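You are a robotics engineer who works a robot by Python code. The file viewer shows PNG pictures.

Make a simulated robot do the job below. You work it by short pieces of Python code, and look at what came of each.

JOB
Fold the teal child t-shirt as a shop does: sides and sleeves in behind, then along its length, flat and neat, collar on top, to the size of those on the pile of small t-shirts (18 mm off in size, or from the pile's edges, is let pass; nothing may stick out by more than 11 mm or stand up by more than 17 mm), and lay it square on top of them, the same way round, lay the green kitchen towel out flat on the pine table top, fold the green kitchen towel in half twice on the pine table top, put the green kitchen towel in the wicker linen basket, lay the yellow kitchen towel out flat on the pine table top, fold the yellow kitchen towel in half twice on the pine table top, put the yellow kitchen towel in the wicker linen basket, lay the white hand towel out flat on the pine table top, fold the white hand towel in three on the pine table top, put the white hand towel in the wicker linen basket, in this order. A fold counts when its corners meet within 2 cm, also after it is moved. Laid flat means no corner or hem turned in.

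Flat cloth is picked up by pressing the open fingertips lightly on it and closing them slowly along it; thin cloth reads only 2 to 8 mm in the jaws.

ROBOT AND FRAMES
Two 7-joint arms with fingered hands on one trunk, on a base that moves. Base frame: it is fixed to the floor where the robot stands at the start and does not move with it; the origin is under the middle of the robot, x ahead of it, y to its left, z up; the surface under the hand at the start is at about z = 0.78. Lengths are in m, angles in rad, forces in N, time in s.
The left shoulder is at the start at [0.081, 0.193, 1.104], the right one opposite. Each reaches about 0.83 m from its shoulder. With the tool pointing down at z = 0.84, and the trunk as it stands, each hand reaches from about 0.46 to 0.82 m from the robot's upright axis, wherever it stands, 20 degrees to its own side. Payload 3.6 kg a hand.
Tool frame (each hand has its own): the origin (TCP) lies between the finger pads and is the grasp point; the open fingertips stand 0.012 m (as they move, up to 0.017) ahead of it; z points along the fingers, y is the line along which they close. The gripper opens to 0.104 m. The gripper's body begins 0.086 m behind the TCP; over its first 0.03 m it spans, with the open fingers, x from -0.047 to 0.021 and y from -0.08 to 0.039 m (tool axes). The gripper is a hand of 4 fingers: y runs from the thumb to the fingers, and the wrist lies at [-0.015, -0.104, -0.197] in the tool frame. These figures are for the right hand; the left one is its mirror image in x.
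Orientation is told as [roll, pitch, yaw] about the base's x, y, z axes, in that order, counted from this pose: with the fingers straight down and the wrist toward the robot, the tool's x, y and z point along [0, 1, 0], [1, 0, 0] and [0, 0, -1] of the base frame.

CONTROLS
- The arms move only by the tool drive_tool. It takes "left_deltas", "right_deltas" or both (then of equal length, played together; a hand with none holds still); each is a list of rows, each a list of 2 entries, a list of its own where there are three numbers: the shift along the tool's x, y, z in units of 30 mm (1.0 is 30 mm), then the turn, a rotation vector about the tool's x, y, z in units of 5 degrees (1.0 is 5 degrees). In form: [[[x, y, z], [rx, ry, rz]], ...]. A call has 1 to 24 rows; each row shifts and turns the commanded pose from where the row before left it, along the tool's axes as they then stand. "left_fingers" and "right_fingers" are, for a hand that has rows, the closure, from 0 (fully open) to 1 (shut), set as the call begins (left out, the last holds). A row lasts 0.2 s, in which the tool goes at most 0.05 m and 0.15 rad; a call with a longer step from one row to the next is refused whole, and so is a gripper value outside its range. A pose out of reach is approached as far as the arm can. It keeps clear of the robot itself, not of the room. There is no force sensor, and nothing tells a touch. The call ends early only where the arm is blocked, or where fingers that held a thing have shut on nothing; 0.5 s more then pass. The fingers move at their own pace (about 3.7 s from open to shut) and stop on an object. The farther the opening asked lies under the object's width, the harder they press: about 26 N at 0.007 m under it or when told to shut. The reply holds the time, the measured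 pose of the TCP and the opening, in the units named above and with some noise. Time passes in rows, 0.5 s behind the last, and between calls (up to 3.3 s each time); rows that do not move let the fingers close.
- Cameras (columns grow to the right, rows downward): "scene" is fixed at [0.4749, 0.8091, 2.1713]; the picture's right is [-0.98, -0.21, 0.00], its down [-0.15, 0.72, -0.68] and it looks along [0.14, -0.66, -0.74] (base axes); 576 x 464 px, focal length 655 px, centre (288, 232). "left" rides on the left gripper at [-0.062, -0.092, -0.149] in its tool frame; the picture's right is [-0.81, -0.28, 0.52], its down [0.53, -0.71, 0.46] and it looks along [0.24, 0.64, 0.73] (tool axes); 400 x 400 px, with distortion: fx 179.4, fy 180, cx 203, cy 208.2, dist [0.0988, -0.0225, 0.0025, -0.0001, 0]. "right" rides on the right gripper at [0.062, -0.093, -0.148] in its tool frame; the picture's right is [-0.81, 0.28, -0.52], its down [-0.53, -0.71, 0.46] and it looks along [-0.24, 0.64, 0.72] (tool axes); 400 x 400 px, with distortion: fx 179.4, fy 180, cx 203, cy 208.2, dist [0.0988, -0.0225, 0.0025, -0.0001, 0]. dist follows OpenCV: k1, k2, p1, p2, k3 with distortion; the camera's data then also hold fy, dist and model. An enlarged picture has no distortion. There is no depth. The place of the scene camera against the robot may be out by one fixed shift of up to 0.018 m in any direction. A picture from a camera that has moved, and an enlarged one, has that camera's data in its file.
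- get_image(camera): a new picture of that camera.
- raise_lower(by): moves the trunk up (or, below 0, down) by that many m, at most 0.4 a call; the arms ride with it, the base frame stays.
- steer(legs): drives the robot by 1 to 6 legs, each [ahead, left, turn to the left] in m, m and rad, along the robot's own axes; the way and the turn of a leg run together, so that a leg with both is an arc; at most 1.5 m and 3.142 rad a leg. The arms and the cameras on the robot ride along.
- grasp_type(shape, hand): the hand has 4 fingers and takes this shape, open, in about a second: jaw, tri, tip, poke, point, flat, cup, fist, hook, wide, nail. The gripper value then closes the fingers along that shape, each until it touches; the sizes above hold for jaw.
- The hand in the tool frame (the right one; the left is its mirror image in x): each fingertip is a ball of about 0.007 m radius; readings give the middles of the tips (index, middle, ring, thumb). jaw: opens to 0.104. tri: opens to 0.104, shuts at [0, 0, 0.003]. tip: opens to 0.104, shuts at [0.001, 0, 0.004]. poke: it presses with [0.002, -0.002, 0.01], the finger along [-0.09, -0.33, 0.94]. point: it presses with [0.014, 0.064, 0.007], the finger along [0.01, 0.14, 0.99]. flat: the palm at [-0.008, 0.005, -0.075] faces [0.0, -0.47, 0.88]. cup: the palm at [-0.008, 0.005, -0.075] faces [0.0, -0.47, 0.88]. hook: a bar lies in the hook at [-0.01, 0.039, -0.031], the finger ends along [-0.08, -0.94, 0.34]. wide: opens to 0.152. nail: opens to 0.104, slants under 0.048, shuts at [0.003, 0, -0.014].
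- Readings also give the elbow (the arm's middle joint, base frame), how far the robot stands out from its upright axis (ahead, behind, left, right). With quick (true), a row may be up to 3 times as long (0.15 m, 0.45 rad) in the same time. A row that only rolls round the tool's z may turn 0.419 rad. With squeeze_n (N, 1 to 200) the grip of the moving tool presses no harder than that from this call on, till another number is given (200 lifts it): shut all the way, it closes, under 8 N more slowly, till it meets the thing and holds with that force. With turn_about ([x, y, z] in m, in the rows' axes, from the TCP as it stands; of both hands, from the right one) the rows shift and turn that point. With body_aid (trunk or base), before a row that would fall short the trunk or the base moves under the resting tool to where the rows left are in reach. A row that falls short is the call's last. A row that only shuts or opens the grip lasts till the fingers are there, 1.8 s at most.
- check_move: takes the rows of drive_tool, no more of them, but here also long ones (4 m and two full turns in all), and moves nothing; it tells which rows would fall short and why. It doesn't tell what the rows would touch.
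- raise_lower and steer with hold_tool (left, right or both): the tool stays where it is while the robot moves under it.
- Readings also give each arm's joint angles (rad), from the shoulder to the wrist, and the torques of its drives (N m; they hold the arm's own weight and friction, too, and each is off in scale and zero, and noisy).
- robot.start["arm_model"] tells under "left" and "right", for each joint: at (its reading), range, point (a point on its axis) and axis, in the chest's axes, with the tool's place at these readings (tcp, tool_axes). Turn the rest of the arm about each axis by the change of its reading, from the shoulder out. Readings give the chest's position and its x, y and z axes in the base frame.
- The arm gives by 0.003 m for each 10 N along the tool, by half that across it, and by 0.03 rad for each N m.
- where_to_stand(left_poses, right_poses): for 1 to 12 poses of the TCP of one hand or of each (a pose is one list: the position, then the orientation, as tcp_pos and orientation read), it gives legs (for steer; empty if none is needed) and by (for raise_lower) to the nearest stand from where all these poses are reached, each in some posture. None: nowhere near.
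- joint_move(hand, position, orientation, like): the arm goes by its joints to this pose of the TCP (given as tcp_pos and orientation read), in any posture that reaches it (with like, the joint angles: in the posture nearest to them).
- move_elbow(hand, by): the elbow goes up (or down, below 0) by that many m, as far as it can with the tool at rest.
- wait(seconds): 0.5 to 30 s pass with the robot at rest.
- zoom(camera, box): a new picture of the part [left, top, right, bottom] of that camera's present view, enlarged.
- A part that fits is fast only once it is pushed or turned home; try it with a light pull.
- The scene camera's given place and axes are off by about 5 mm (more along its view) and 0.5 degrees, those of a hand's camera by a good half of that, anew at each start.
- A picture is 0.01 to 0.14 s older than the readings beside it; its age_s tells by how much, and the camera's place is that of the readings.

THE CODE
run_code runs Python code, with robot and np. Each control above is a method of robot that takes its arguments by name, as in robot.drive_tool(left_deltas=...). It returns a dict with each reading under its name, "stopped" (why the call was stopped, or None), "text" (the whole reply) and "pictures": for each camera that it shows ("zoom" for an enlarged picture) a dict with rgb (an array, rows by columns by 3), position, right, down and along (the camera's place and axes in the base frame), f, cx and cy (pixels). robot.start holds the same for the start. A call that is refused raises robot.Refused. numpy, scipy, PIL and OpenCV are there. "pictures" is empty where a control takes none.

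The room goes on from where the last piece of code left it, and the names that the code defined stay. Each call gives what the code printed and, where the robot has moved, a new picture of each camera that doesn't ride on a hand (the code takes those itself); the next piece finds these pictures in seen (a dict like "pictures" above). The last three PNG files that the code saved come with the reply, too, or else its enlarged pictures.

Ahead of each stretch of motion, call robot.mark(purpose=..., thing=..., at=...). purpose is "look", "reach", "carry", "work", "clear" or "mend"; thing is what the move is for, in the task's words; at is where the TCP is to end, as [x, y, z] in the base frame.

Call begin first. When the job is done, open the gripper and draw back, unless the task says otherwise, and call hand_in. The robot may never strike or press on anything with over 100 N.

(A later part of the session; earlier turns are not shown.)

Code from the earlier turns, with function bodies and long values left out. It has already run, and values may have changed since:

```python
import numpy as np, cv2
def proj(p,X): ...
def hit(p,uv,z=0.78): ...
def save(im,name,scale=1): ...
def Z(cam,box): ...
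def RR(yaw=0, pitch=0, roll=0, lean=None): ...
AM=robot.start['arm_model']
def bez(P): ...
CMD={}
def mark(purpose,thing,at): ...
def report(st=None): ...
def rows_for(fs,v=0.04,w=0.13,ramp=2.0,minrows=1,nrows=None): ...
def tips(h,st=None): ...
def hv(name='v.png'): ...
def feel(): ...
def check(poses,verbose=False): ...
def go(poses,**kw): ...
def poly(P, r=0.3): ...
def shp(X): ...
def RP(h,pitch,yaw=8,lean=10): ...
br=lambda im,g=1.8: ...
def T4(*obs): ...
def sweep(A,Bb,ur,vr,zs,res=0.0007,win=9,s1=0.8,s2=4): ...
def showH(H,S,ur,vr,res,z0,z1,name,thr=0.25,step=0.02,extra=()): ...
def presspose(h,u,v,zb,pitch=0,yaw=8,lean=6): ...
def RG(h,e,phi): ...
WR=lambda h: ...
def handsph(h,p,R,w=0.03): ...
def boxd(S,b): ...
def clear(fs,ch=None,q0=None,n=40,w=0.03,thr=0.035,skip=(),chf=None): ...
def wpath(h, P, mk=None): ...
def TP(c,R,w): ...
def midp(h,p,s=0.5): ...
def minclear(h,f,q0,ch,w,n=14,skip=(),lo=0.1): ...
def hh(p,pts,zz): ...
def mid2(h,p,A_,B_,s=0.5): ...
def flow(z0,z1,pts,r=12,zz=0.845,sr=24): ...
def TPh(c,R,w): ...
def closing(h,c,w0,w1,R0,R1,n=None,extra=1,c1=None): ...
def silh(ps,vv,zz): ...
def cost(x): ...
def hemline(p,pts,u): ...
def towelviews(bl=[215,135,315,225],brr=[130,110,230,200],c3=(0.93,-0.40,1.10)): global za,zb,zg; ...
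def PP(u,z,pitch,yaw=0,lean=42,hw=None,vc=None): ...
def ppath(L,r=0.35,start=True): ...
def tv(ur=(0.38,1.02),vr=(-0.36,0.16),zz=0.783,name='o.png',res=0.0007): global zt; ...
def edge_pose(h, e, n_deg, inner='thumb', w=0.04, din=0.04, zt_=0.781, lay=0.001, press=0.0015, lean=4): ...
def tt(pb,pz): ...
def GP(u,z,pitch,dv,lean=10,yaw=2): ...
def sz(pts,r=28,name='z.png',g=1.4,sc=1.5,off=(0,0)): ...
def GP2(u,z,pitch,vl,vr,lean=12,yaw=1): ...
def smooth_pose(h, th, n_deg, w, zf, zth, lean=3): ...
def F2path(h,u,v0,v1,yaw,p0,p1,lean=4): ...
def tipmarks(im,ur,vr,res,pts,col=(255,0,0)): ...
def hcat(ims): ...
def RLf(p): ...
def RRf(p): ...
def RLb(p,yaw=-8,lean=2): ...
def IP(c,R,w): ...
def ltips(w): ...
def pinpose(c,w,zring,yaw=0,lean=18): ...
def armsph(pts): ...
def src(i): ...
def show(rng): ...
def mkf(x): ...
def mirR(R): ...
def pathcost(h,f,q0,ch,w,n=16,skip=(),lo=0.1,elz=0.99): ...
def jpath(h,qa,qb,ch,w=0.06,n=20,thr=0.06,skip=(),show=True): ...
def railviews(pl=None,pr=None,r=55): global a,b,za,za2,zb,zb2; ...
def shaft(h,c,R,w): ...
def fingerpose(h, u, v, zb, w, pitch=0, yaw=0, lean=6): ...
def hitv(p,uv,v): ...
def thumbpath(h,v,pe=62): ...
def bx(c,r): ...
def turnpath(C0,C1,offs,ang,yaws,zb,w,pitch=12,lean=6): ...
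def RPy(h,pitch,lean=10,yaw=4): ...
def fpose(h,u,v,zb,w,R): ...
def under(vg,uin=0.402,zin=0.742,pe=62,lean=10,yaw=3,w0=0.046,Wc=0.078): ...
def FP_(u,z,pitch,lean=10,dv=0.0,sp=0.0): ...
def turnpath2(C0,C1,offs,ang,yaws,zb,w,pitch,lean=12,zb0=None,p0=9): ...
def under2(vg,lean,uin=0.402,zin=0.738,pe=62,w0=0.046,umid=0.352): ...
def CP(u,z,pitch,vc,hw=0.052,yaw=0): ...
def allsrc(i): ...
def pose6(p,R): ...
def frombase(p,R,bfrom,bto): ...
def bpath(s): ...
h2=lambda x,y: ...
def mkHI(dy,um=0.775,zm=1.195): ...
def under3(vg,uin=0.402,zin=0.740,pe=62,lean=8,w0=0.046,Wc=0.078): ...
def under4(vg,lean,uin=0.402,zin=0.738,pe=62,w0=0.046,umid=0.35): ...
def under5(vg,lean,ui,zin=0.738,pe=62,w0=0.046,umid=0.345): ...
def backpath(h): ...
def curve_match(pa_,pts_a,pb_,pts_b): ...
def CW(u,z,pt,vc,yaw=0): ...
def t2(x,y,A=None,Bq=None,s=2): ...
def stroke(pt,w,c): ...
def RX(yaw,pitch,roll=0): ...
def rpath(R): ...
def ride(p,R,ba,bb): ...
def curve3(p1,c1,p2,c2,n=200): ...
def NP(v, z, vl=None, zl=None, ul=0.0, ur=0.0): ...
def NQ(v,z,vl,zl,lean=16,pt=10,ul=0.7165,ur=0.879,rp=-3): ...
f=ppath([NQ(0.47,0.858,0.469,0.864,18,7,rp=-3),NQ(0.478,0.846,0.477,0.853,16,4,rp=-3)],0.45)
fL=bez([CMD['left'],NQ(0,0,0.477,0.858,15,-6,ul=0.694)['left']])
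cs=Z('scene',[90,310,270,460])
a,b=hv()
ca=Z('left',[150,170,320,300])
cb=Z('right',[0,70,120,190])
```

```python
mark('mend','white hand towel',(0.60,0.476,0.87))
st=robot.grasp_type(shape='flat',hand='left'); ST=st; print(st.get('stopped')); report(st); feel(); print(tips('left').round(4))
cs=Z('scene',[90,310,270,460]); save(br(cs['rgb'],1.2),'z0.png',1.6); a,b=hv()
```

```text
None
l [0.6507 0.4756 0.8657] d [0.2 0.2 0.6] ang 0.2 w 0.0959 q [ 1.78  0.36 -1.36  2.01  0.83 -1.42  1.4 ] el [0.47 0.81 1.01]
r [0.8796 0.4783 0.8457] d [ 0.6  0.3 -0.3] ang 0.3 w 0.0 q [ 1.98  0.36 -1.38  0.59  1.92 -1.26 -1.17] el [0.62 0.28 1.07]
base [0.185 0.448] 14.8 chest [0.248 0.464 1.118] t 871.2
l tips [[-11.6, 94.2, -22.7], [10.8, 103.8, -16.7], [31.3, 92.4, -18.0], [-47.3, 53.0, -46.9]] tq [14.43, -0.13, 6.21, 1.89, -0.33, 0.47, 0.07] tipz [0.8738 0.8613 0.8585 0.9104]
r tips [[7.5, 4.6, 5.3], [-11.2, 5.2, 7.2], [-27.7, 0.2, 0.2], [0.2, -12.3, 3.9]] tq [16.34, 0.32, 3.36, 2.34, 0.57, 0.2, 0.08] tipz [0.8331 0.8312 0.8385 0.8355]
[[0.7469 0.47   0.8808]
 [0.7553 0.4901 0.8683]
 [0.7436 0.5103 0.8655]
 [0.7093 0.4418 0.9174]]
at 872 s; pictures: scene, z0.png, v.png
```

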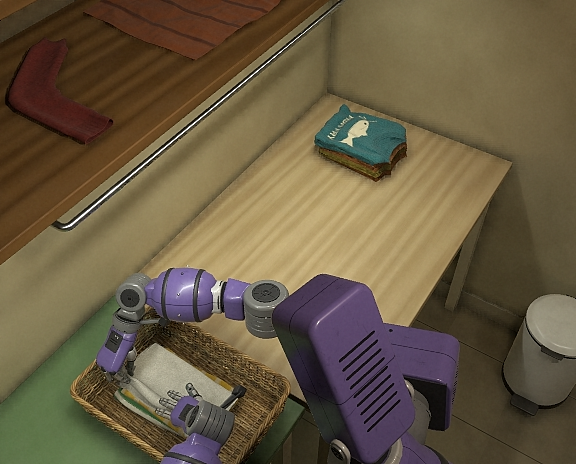

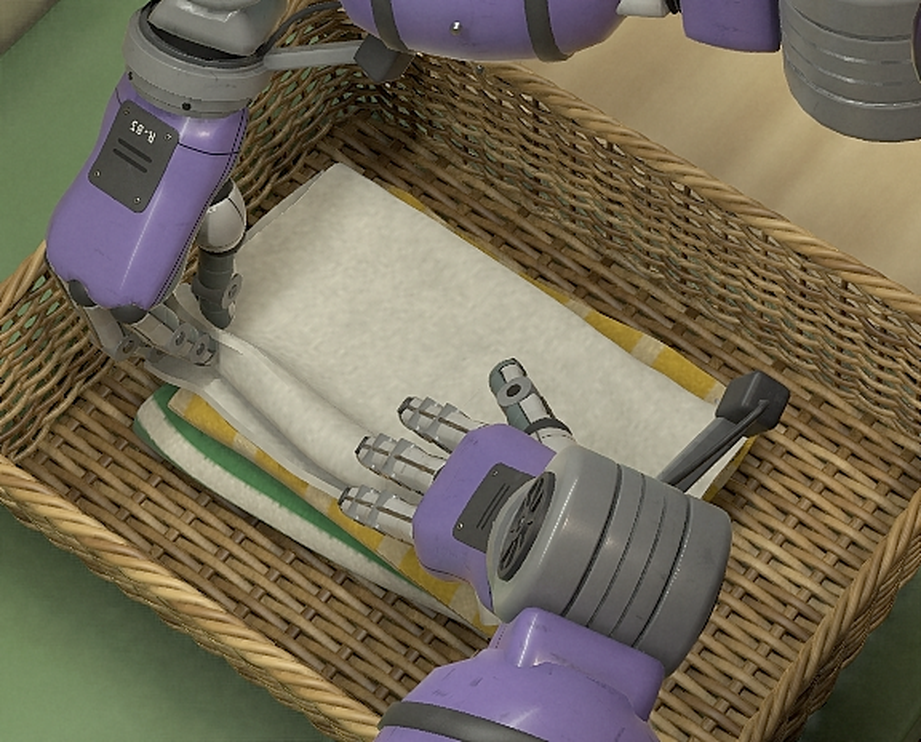

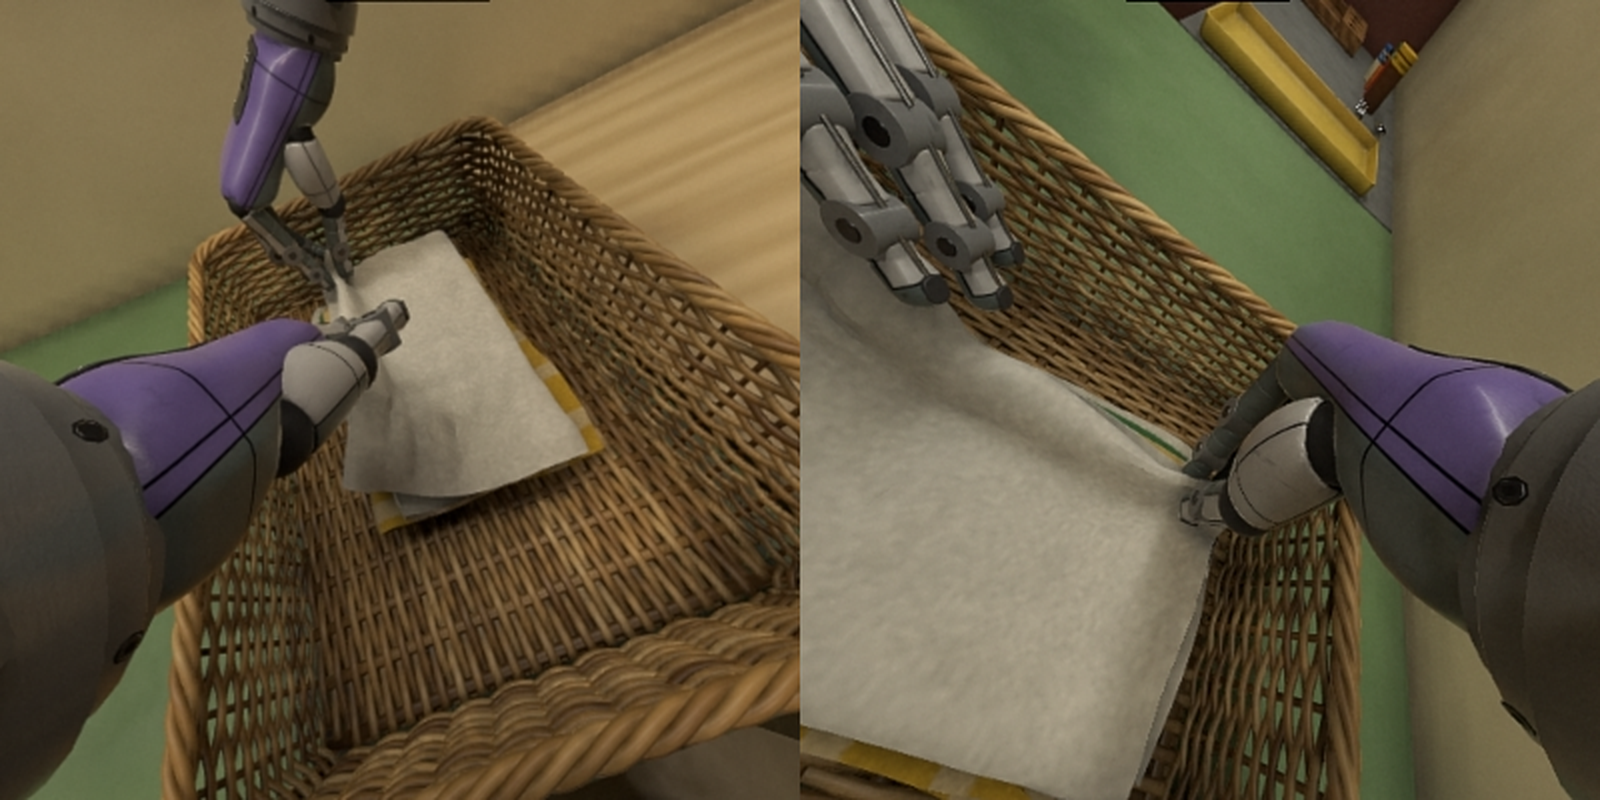

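```python
ca=Z('left',[160,175,310,285]); save(br(ca['rgb'],1.5),'a.png',3)
c2=Z('left',[165,225,225,275]); c3=Z('left',[255,205,310,255]); save(br(np.hstack([c2['rgb'],c3['rgb']]),1.8),'b.png',2)
print(np.array(a['position']).round(3))
for z in (0.825,0.835,0.845,0.855): print(z,'nose end',hit(a,(172,243),z).round(3))
print('flap',hit(a,(203,261),0.822).round(3),'fold',hit(a,(294,226),0.82).round(3))
```

```text
[0.574 0.454 1.035]
0.825 nose end [[0.686 0.52  0.825]]
0.835 nose end [[0.68  0.517 0.835]]
0.845 nose end [[0.675 0.513 0.845]]
0.855 nose end [[0.67  0.51  0.855]]
flap [[0.648 0.488 0.822]] fold [[0.646 0.374 0.82 ]]
at 872 s; pictures: a.png, b.png
```

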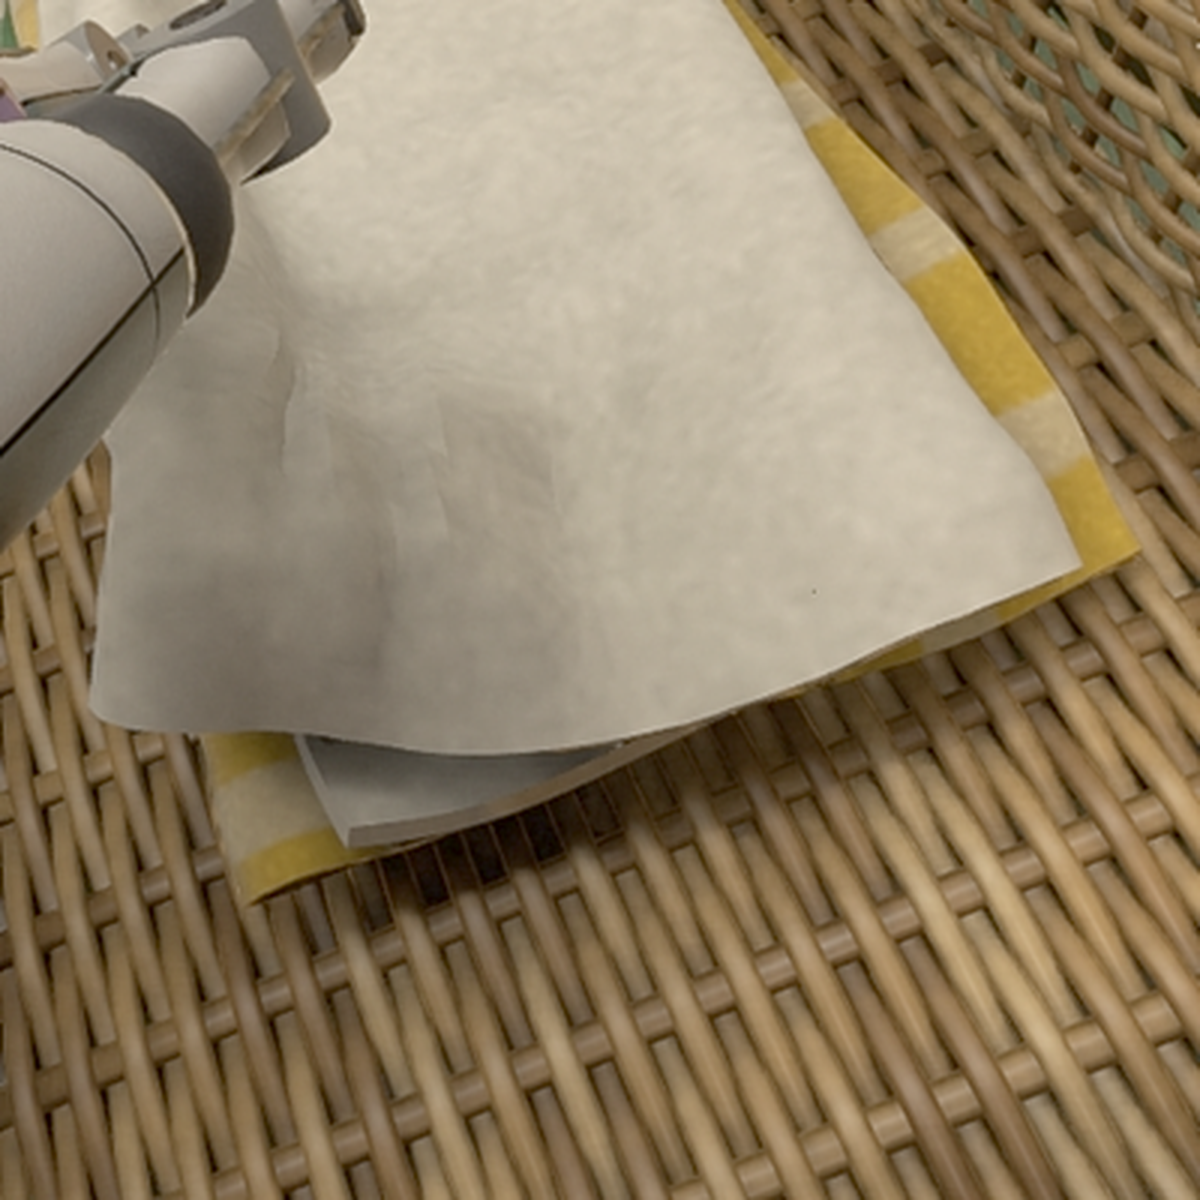

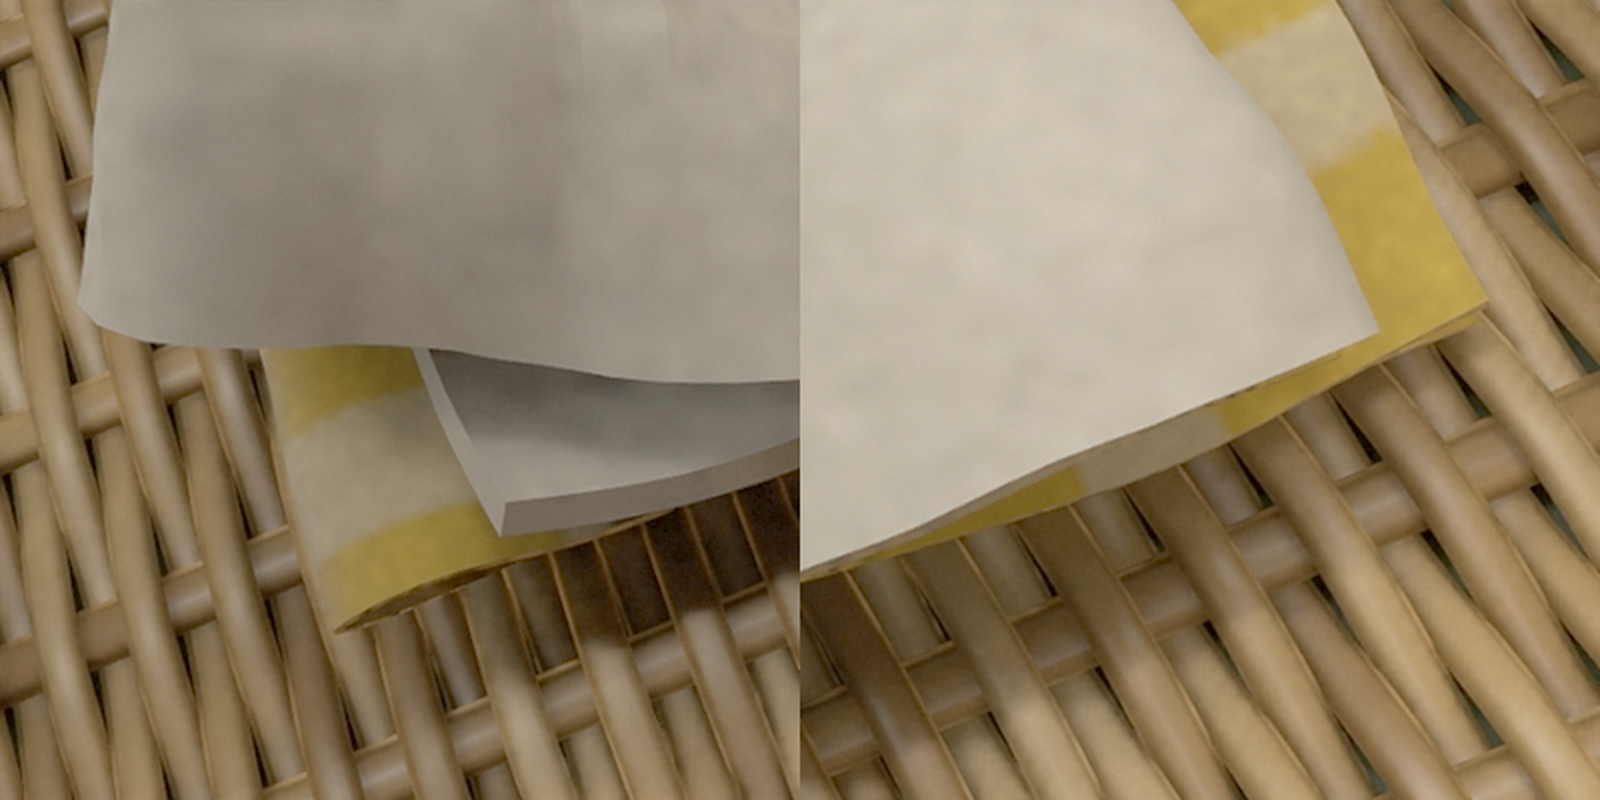

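```python
holdR=bez([CMD['right'],CMD['right']])
for yaw,pt,ro in [(-88,0,0),(-80,0,0),(-70,5,0),(-60,5,0)]:
    RLx=RR(yaw,pt,ro)
    fL=poly([CMD['left'],(np.array([0.66,0.49,0.925]),RP('left',-4,25,10)),(np.array([0.69,0.505,0.925]),RLx),(np.array([0.692,0.51,0.845]),RLx),(np.array([0.67,0.36,0.935]),RLx)],0.35)
    print(yaw); q=clear({'left':fL,'right':holdR},w=0.05,thr=0.03)
    P=rows_for({'left':fL},v=0.025,w=0.12); print(len(P['left']),check(P))
print(AM['left']['range'])
```

```text
-88
left err 0.0 margin 0.37 (1.0, 2) q [ 1.97 -0.03 -1.27  1.36  1.62 -1.25 -0.47] el [0.52 0.7  1.06] | bskL 0.029@0.75#8
right err 0.0 margin 0.29 (0.0, 4) q [ 1.98  0.36 -1.38  0.59  1.92 -1.27 -1.17] el [0.62 0.28 1.07] | bskF 0.017@0.00#5
  arms apart -0.034@1.00 #7 #15
24 True
-80
left err 0.0 margin 0.4 (1.0, 2) q [ 1.97 -0.   -1.28  1.44  1.54 -1.21 -0.28] el [0.52 0.71 1.06] | bskL 0.029@0.75#8
right err 0.0 margin 0.29 (0.0, 4) q [ 1.98  0.36 -1.38  0.59  1.92 -1.27 -1.17] el [0.62 0.28 1.07] | bskF 0.017@0.00#5
  arms apart -0.034@1.00 #7 #15
23 True
-70
left err 0.0 margin 0.48 (1.0, 2) q [ 1.94  0.08 -1.29  1.59  1.39 -1.1  -0.02] el [0.51 0.73 1.05] | bskL 0.027@0.72#8
right err 0.0 margin 0.29 (0.0, 4) q [ 1.98  0.36 -1.38  0.59  1.92 -1.27 -1.17] el [0.62 0.28 1.07] | bskF 0.017@0.00#5
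  arms apart -0.030@1.00 #7 #15
22 True
-60
left err 0.0 margin 0.49 (1.0, 2) q [ 1.94  0.09 -1.31  1.67  1.23 -1.11  0.25] el [0.51 0.73 1.05] | 
right err 0.0 margin 0.29 (0.0, 4) q [ 1.98  0.36 -1.38  0.59  1.92 -1.27 -1.17] el [0.62 0.28 1.07] | bskF 0.017@0.00#5
  arms apart -0.027@1.00 #7 #15
20 True
[[-1.15192, 2.96706], [-0.40143, 2.56563], [-2.56563, 2.56563], [0.03491, 2.51327], [-2.86234, 2.86234], [-2.00713, 2.00713], [-3.00197, 3.00197]]
at 872 s; pictures: scene
```

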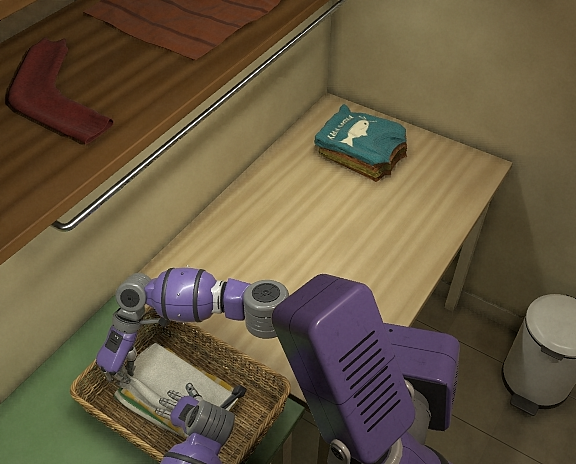

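```python
RLx=RR(-84,0,0)
fL=poly([CMD['left'],(np.array([0.66,0.485,0.915]),RP('left',-4,22,10)),(np.array([0.69,0.50,0.92]),RLx)],0.45)
q=clear({'left':fL,'right':holdR},w=0.1,thr=0.03)
mark('mend','white hand towel',(0.69,0.505,0.845))
st=go(rows_for({'left':fL},v=0.025,w=0.13),quiet=True)
st=robot.grasp_type(shape='jaw',hand='left'); ST=st; report(st); print(tips('left').round(4))
cs=Z('scene',[90,310,270,460]); save(br(cs['rgb'],1.2),'z0.png',1.6); a0=a; a,b=hv()
```

```text
left err 0.0 margin 0.51 (0.0, 4) q [ 1.91  0.31 -1.22  1.49  1.7  -1.3  -0.62] el [0.49 0.8  1.05] | bskN 0.022@0.00#3
right err 0.0 margin 0.29 (0.0, 4) q [ 1.98  0.36 -1.38  0.59  1.92 -1.27 -1.17] el [0.62 0.28 1.07] | bskF 0.017@0.00#5
  arms apart 0.066@1.00 #7 #14
l [0.6903 0.5012 0.9204] d [0.3 1.2 0.4] ang 0.3 w 0.0983 q [ 1.92  0.31 -1.22  1.48  1.7  -1.29 -0.62] el [0.49 0.8  1.05]
r [0.8795 0.4783 0.8456] d [ 0.5  0.3 -0.4] ang 0.3 w 0.0 q [ 2.    0.36 -1.44  0.59  1.97 -1.25 -1.18] el [0.62 0.28 1.07]
base [0.185 0.448] 14.8 chest [0.248 0.464 1.118] t 875.5
[[0.6904 0.4439 0.9172]
 [0.7068 0.441  0.9159]
 [0.7256 0.4374 0.9224]
 [0.6754 0.5528 0.9164]]
at 875 s; pictures: scene, z0.png, v.png
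```

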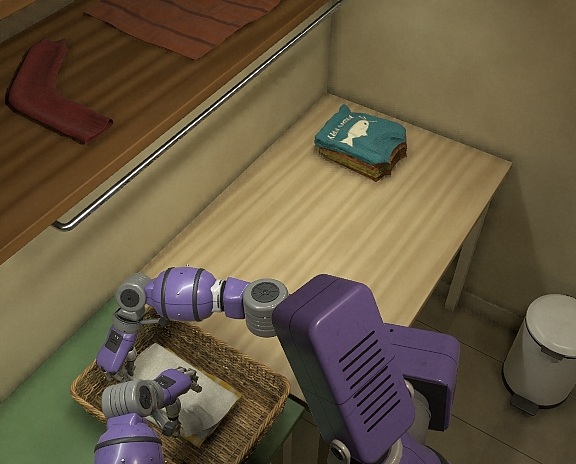

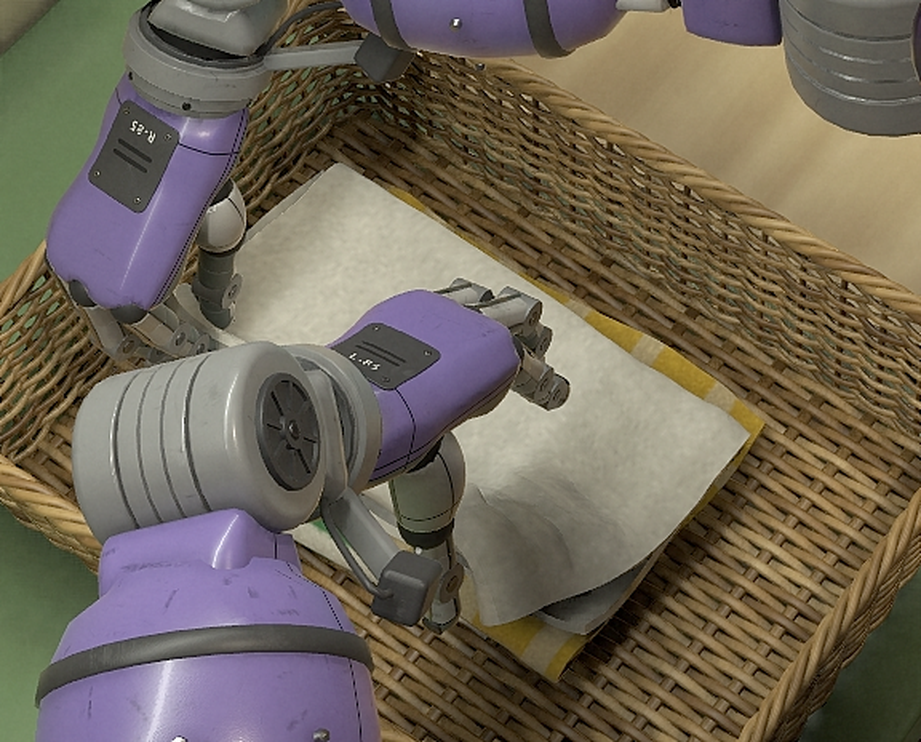

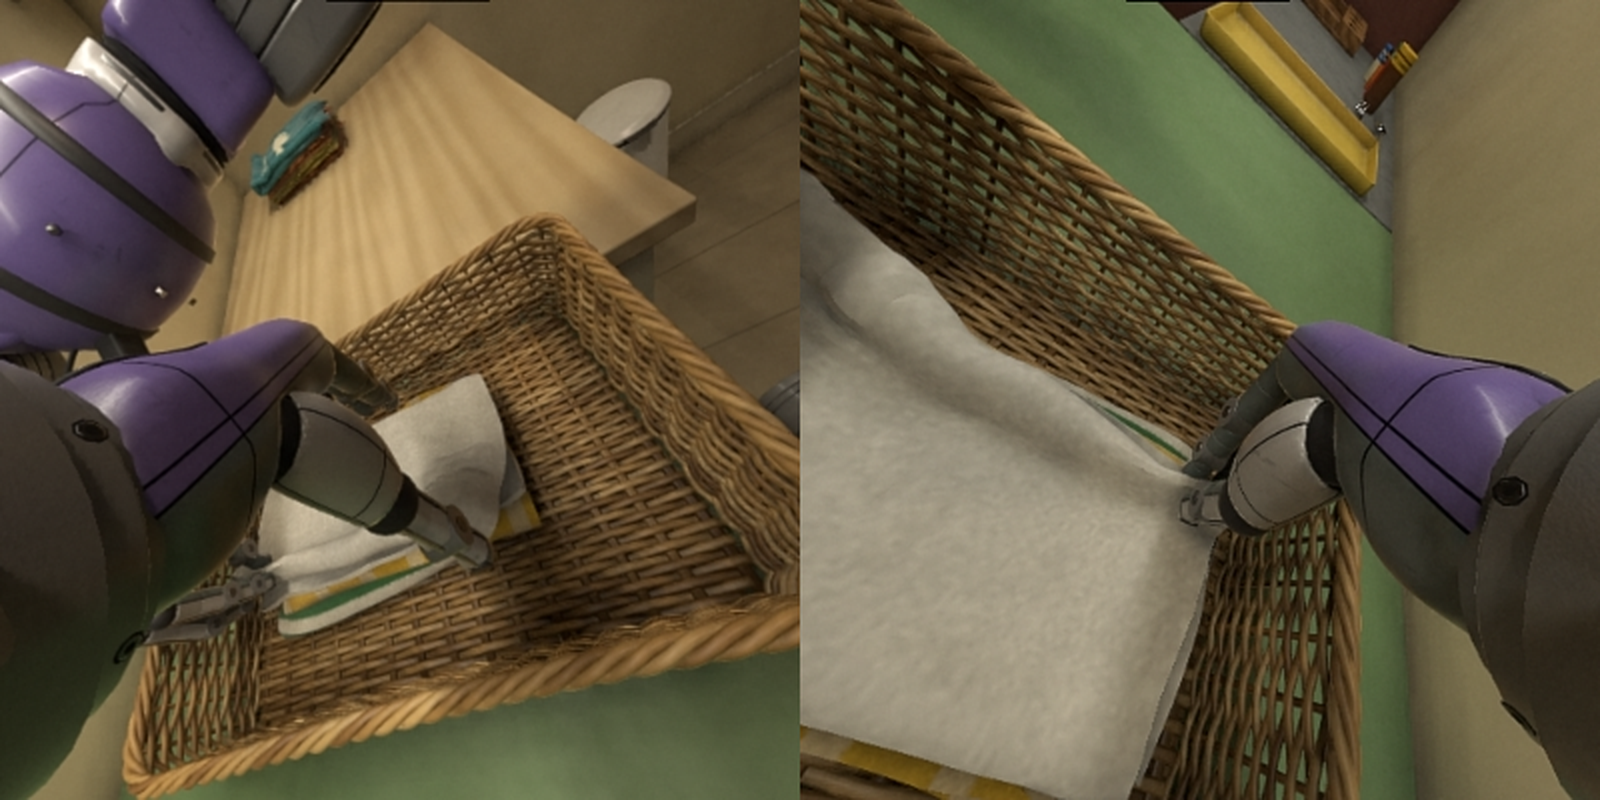

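```python
c4=Z('left',[205,215,285,295]); c5=Z('scene',[170,410,220,455])
save(br(c4['rgb'],1.6),'a.png',2); save(br(c5['rgb'],1.4),'z0.png',1.5)
print('nose end',T4((c2,(80/2,303/2)),(cs,(487/1.6,626/1.6))))
print('edge',curve3(c2,np.array([(150,343),(350,345),(500,360),(650,380),(790,380)])/2,cs,np.array([(487,626),(530,615),(560,602),(600,588),(630,568),(660,540),(700,500)])/1.6,n=100))
```

```text
nose end (array([0.6812, 0.517 , 0.8373]), [[-0.7, -3.8], [0.6, 0.8]])
edge [[0.6697 0.5091 0.8455 0.7   ]
 [0.6689 0.495  0.8304 0.7   ]
 [0.6633 0.4827 0.8264 0.1   ]
 [0.6573 0.4706 0.8225 0.4   ]
 [0.6498 0.4585 0.8287 0.3   ]]
at 875 s; pictures: a.png, z0.png
```

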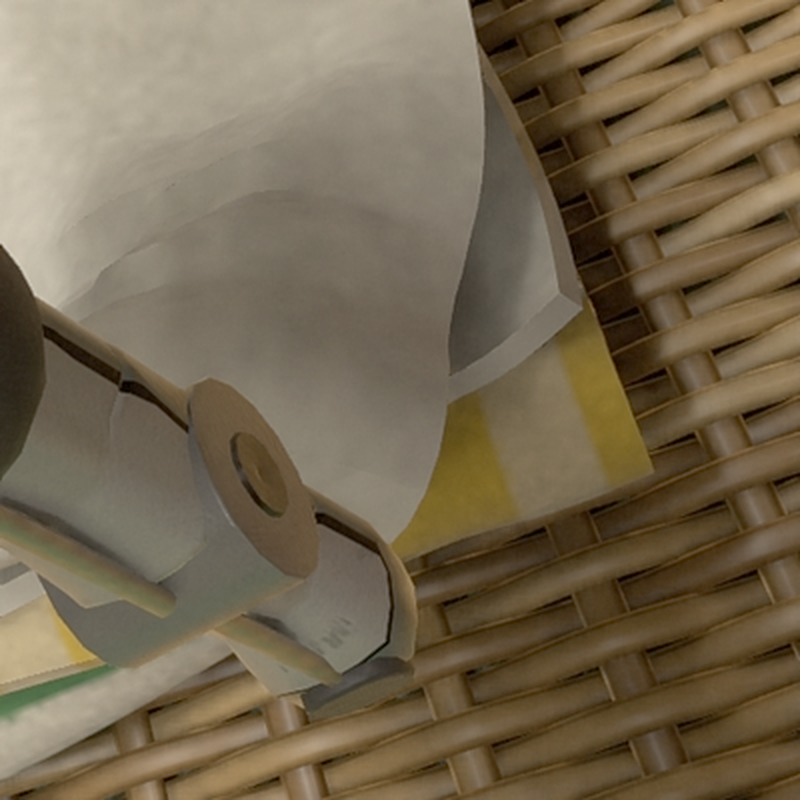

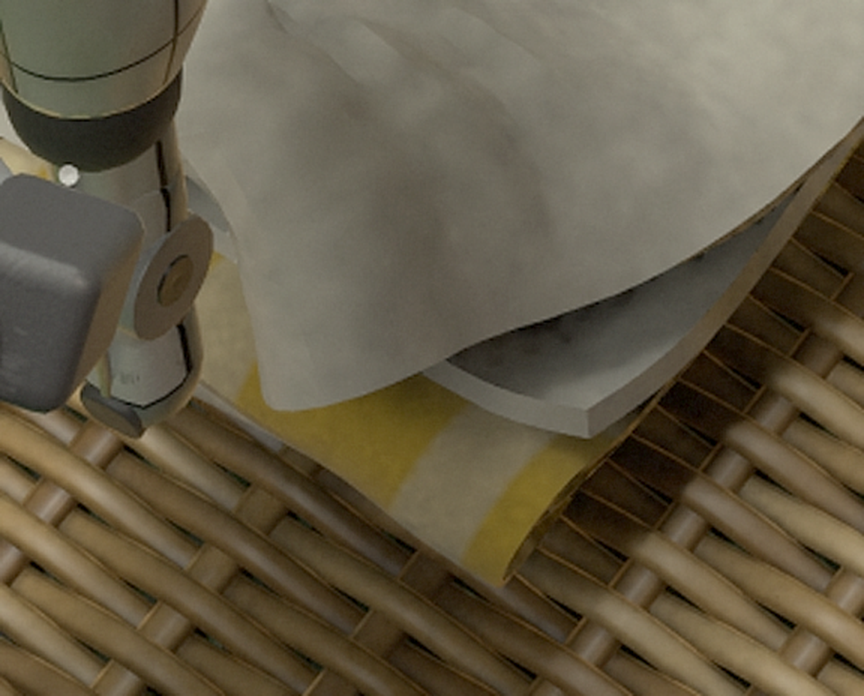

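```python
c6=Z('right',[0,60,130,190]); save(br(c6['rgb'],1.4),'a.png',2)
print(curve3(ca,np.array([(90,710),(100,600),(112,480),(106,440)])/3,b,np.array([(-20,70),(2,83),(35,112),(65,140),(88,170),(130,188)]),n=100))
print(curve3(c5,np.array([(268,405),(245,290),(232,225),(190,165)])/1.5,ca,np.array([(90,710),(100,600),(112,480),(106,440)])/3,n=60))
```

```text
[[0.6724 0.5127 0.8508 0.1   ]
 [0.6816 0.504  0.8621 0.2   ]
 [0.7384 0.5115 0.8088 0.    ]
 [0.6966 0.4937 0.8756 0.2   ]]
[[0.6852 0.5164 0.8347 0.9   ]
 [0.6944 0.5082 0.8451 0.6   ]
 [0.6996 0.5036 0.8508 0.3   ]
 [0.7098 0.5002 0.8519 0.4   ]]
at 875 s; pictures: a.png
```

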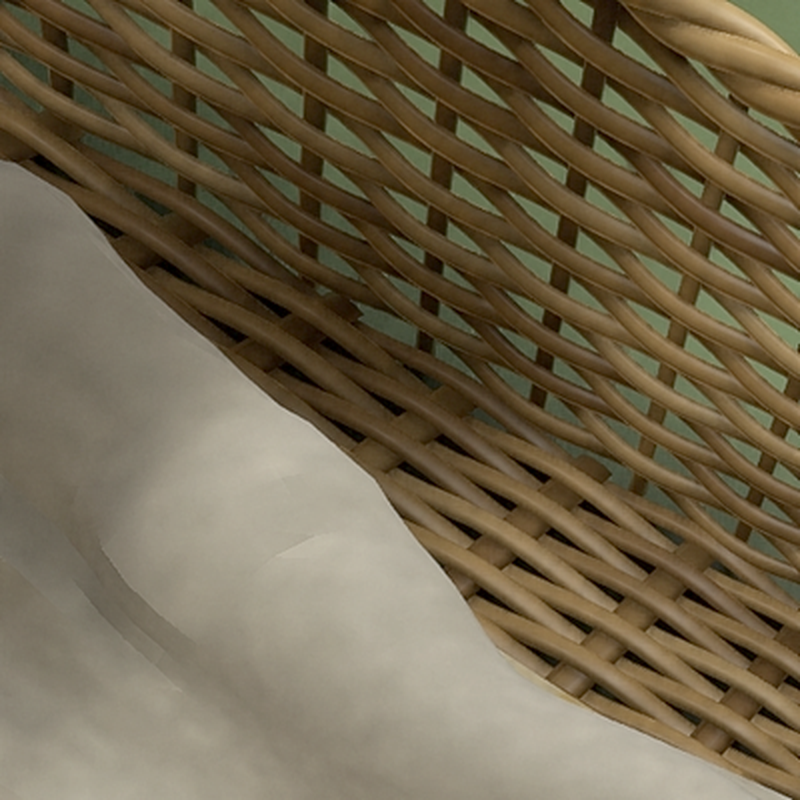

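```python
def LF(F,R,w): return (np.array(F)-R@np.array([0.002,w/2+0.0072,0.004]),R)
RLp=RR(-87,8,0); F0=np.array([0.695,0.478,0.8425]); Wd=0.05
pe,_=LF(F0,RLp,Wd)
fL=poly([CMD['left'],(pe+[0,-0.004,0.045],RLp),(pe,RLp)],0.45)
q=clear({'left':fL,'right':holdR},w=0.06,thr=0.03)
P=rows_for({'left':fL},v=0.009,w=0.1); print(len(P['left']))
st=go(P,lw=Wd); feel(); print(tips('left').round(4))
cs=Z('scene',[130,365,250,460]); save(br(cs['rgb'],1.3),'z0.png',1.5); a,b=hv()
```

```text
left err 0.0 margin 0.71 (0.0, 2) q [ 1.72  0.36 -1.2   1.43  1.74 -1.18 -0.89] el [0.46 0.81 0.99] | bskL 0.012@1.00#9
right err 0.0 margin 0.29 (0.0, 4) q [ 2.    0.37 -1.44  0.59  1.98 -1.25 -1.18] el [0.62 0.28 1.07] | bskF 0.017@0.00#5
  arms apart 0.067@0.00 #7 #14
11
l [0.6916 0.5112 0.8426] d [0.3 0.9 0.6] ang 0.4 w 0.0495 q [ 1.71  0.36 -1.2   1.44  1.73 -1.18 -0.89] el [0.46 0.81 0.99]
r [0.8795 0.4782 0.8456] d [ 0.5  0.2 -0.4] ang 0.3 w 0.0 q [ 2.    0.36 -1.44  0.59  1.97 -1.25 -1.18] el [0.62 0.28 1.07]
base [0.185 0.448] 14.8 chest [0.248 0.464 1.118] t 878.3
l tips [[-5.9, 31.8, 4.1], [10.9, 31.7, 4.1], [28.4, 32.6, 0.1], [-0.1, -32.3, 3.1]] tq [16.26, 0.14, 5.99, 2.99, 0.75, 0.5, 0.11] tipz [0.8359 0.836  0.8402 0.828 ]
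r tips [[7.5, 4.6, 5.3], [-11.2, 5.2, 7.2], [-27.7, 0.2, 0.2], [0.2, -12.3, 3.9]] tq [16.24, -0.13, 3.45, 1.82, 0.55, 0.2, 0.08] tipz [0.833  0.8311 0.8384 0.8354]
[[0.6876 0.4788 0.8429]
 [0.7043 0.4799 0.843 ]
 [0.7218 0.4806 0.8472]
 [0.6898 0.5427 0.835 ]]
at 878 s; pictures: scene, z0.png, v.png
```

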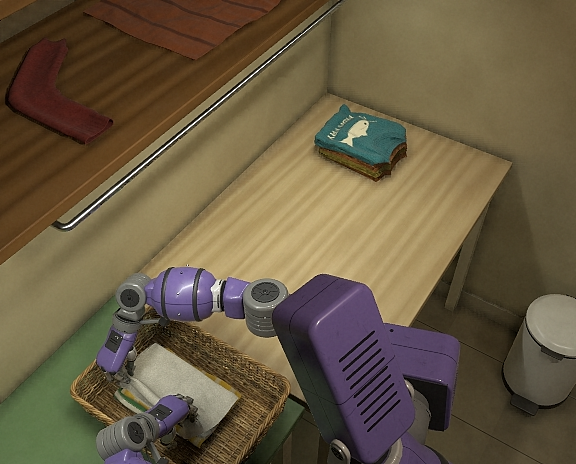

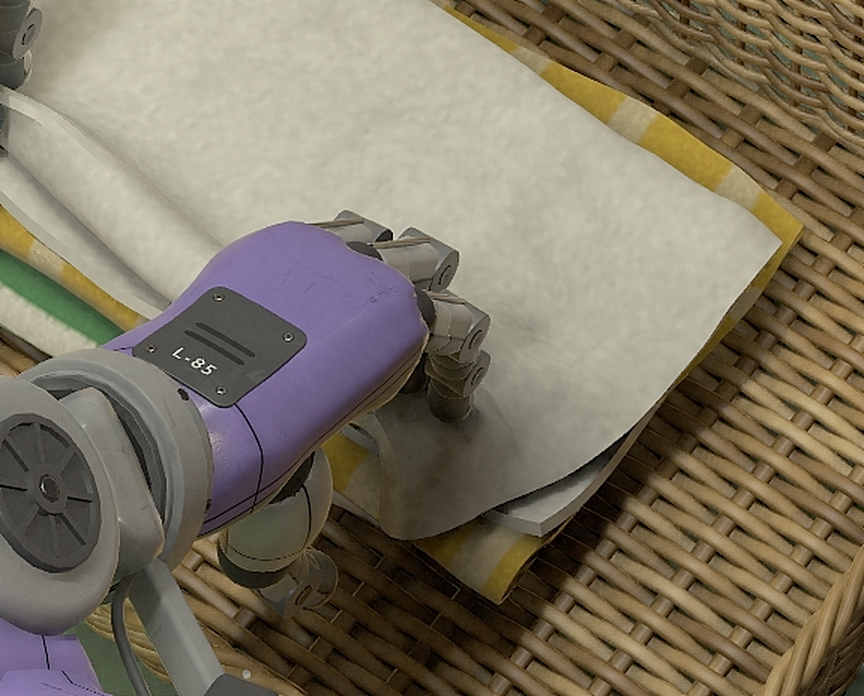

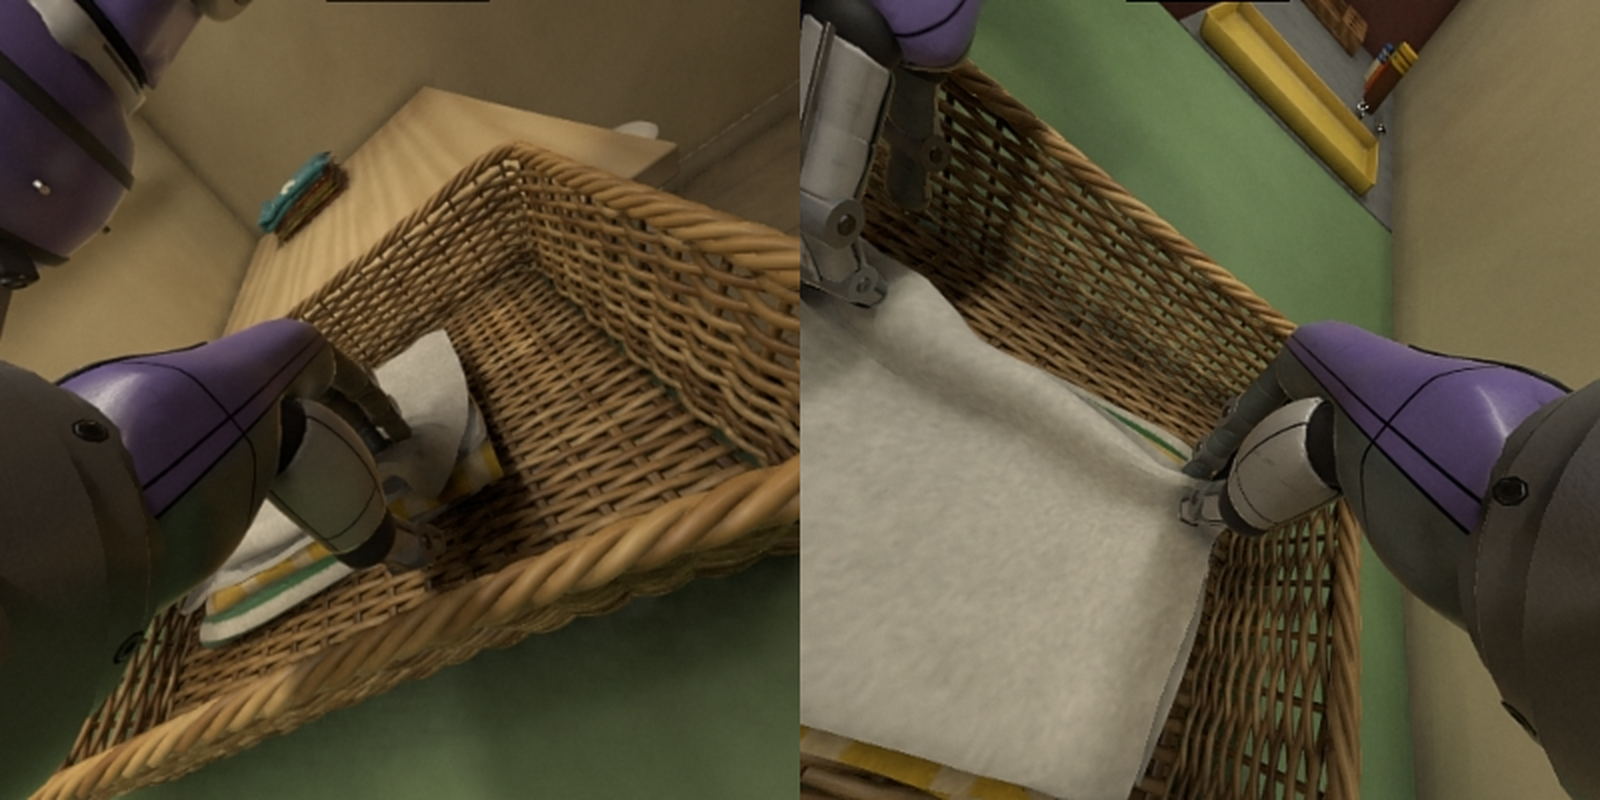

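```python
c4=Z('left',[175,200,255,280]); c5=Z('scene',[165,410,215,455])
save(br(c4['rgb'],1.9),'a.png',2); save(br(c5['rgb'],1.6),'z0.png',1.5)
path=np.array([[0.691,v_,z_] for v_,z_ in((0.53,0.833),(0.52,0.833),(0.51,0.834),(0.50,0.835))])
print(proj(c4,path)*2); print(proj(c5,path)*1.5)
```

```text
[[367.41873688 603.59875783]
 [348.50190689 517.32408186]
 [325.97006897 433.54933502]
 [304.9398033  355.35752531]]
[[251.03083735 465.66044571]
 [297.21695601 408.45765172]
 [342.20797519 348.45948618]
 [386.88443933 288.88079827]]
at 878 s; pictures: a.png, z0.png
```

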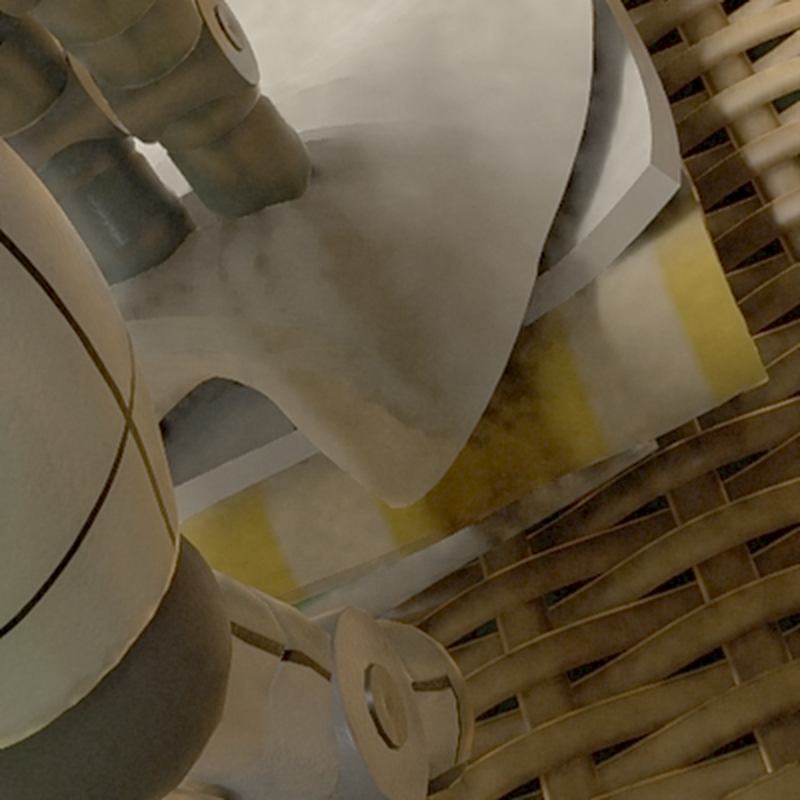

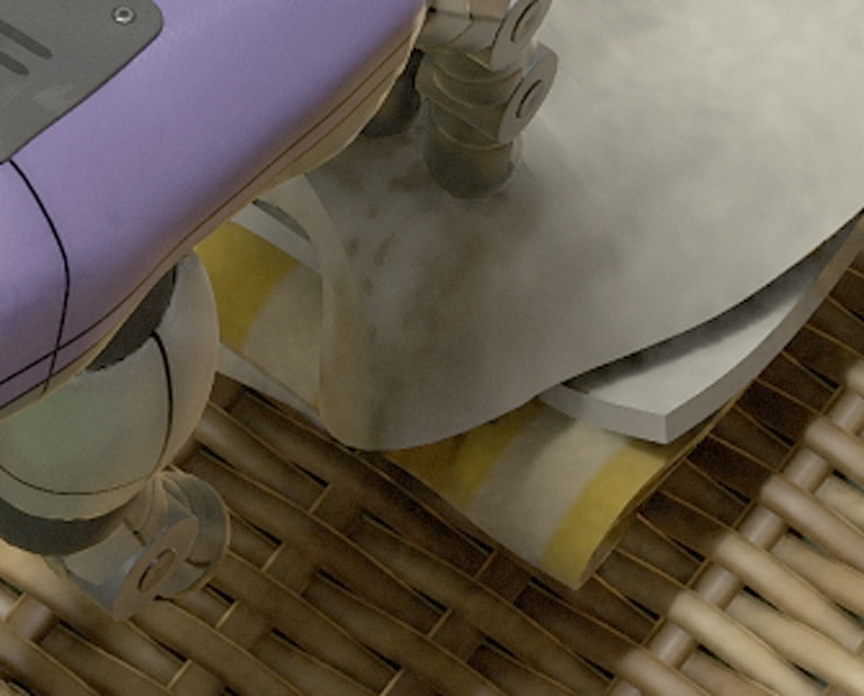

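```python
g=poly([(F0,RLp),(F0+[0.001,0,-0.002],RR(-98,10,0)),(F0+[0.002,0.001,-0.002],RR(-100,13,0)),(F0+[0.002,0.003,-0.001],RR(-93,11,0))],0.45)
n=9; P={'left':[LF(*g(min(1,(i+1)/8)),max(0.005,Wd-0.0056*(i+1.0))) for i in range(n)]}
for i,(p,R) in enumerate(P['left']): print((p+R@np.array([0,-max(0.005,Wd-0.0056*(i+1.0))/2-0.0078,0.003])).round(4))
clear({'left':lambda s_:P['left'][min(n-1,int(s_*n))],'right':holdR},w=0.04,thr=0.03)
st=go(P,lw=0.0,squeeze_n=9); feel(); print(tips('left').round(4))
cs=Z('scene',[130,365,250,460]); save(br(cs['rgb'],1.3),'z0.png',1.5); a,b=hv()
c4=Z('left',[175,190,265,280]); save(br(c4['rgb'],1.9),'a.png',2)
```

```text
[0.6941 0.5369 0.8338]
[0.6987 0.5312 0.833 ]
[0.7015 0.5256 0.8323]
[0.7011 0.5202 0.833 ]
[0.7005 0.5149 0.8338]
[0.6994 0.5103 0.835 ]
[0.6974 0.5059 0.8369]
[0.6961 0.5011 0.8386]
[0.696  0.5009 0.8387]
left err 0.0 margin 0.64 (0.45, 2) q [ 1.71  0.28 -1.18  1.31  1.81 -1.23 -1.04] el [0.47 0.79 0.99] | bskL 0.012@0.23#9
right err 0.0 margin 0.29 (0.0, 4) q [ 2.    0.37 -1.44  0.59  1.98 -1.25 -1.18] el [0.62 0.28 1.07] | bskF 0.017@0.00#5
  arms apart 0.096@0.90 #7 #12
l [0.6956 0.4926 0.8441] d [0.  1.2 0.5] ang 0.1 w 0.0 q [ 1.7   0.28 -1.16  1.31  1.8  -1.25 -1.04] el [0.47 0.79 0.99]
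r [0.8795 0.4782 0.8456] d [ 0.5  0.2 -0.4] ang 0.3 w 0.0 q [ 2.    0.36 -1.44  0.59  1.97 -1.25 -1.18] el [0.62 0.28 1.07]
base [0.185 0.448] 14.8 chest [0.248 0.464 1.118] t 880.6
l tips [[-6.9, 4.8, 4.7], [12.0, 5.1, 4.7], [28.4, -0.6, 1.0], [0.2, -11.2, 5.1]] tq [17.01, -1.35, 5.72, 2.6, 0.9, 0.3, 0.04] tipz [0.8334 0.8335 0.836  0.8299]
r tips [[7.5, 4.6, 5.3], [-11.2, 5.2, 7.2], [-27.7, 0.2, 0.2], [0.2, -12.3, 3.9]] tq [16.4, 0.33, 3.46, 1.79, 0.53, 0.21, 0.09] tipz [0.833  0.8311 0.8384 0.8354]
[[0.6884 0.4873 0.8404]
 [0.7073 0.486  0.8405]
 [0.724  0.4914 0.843 ]
 [0.6963 0.5025 0.8369]]
at 881 s; pictures: scene, z0.png, v.png, a.png
```

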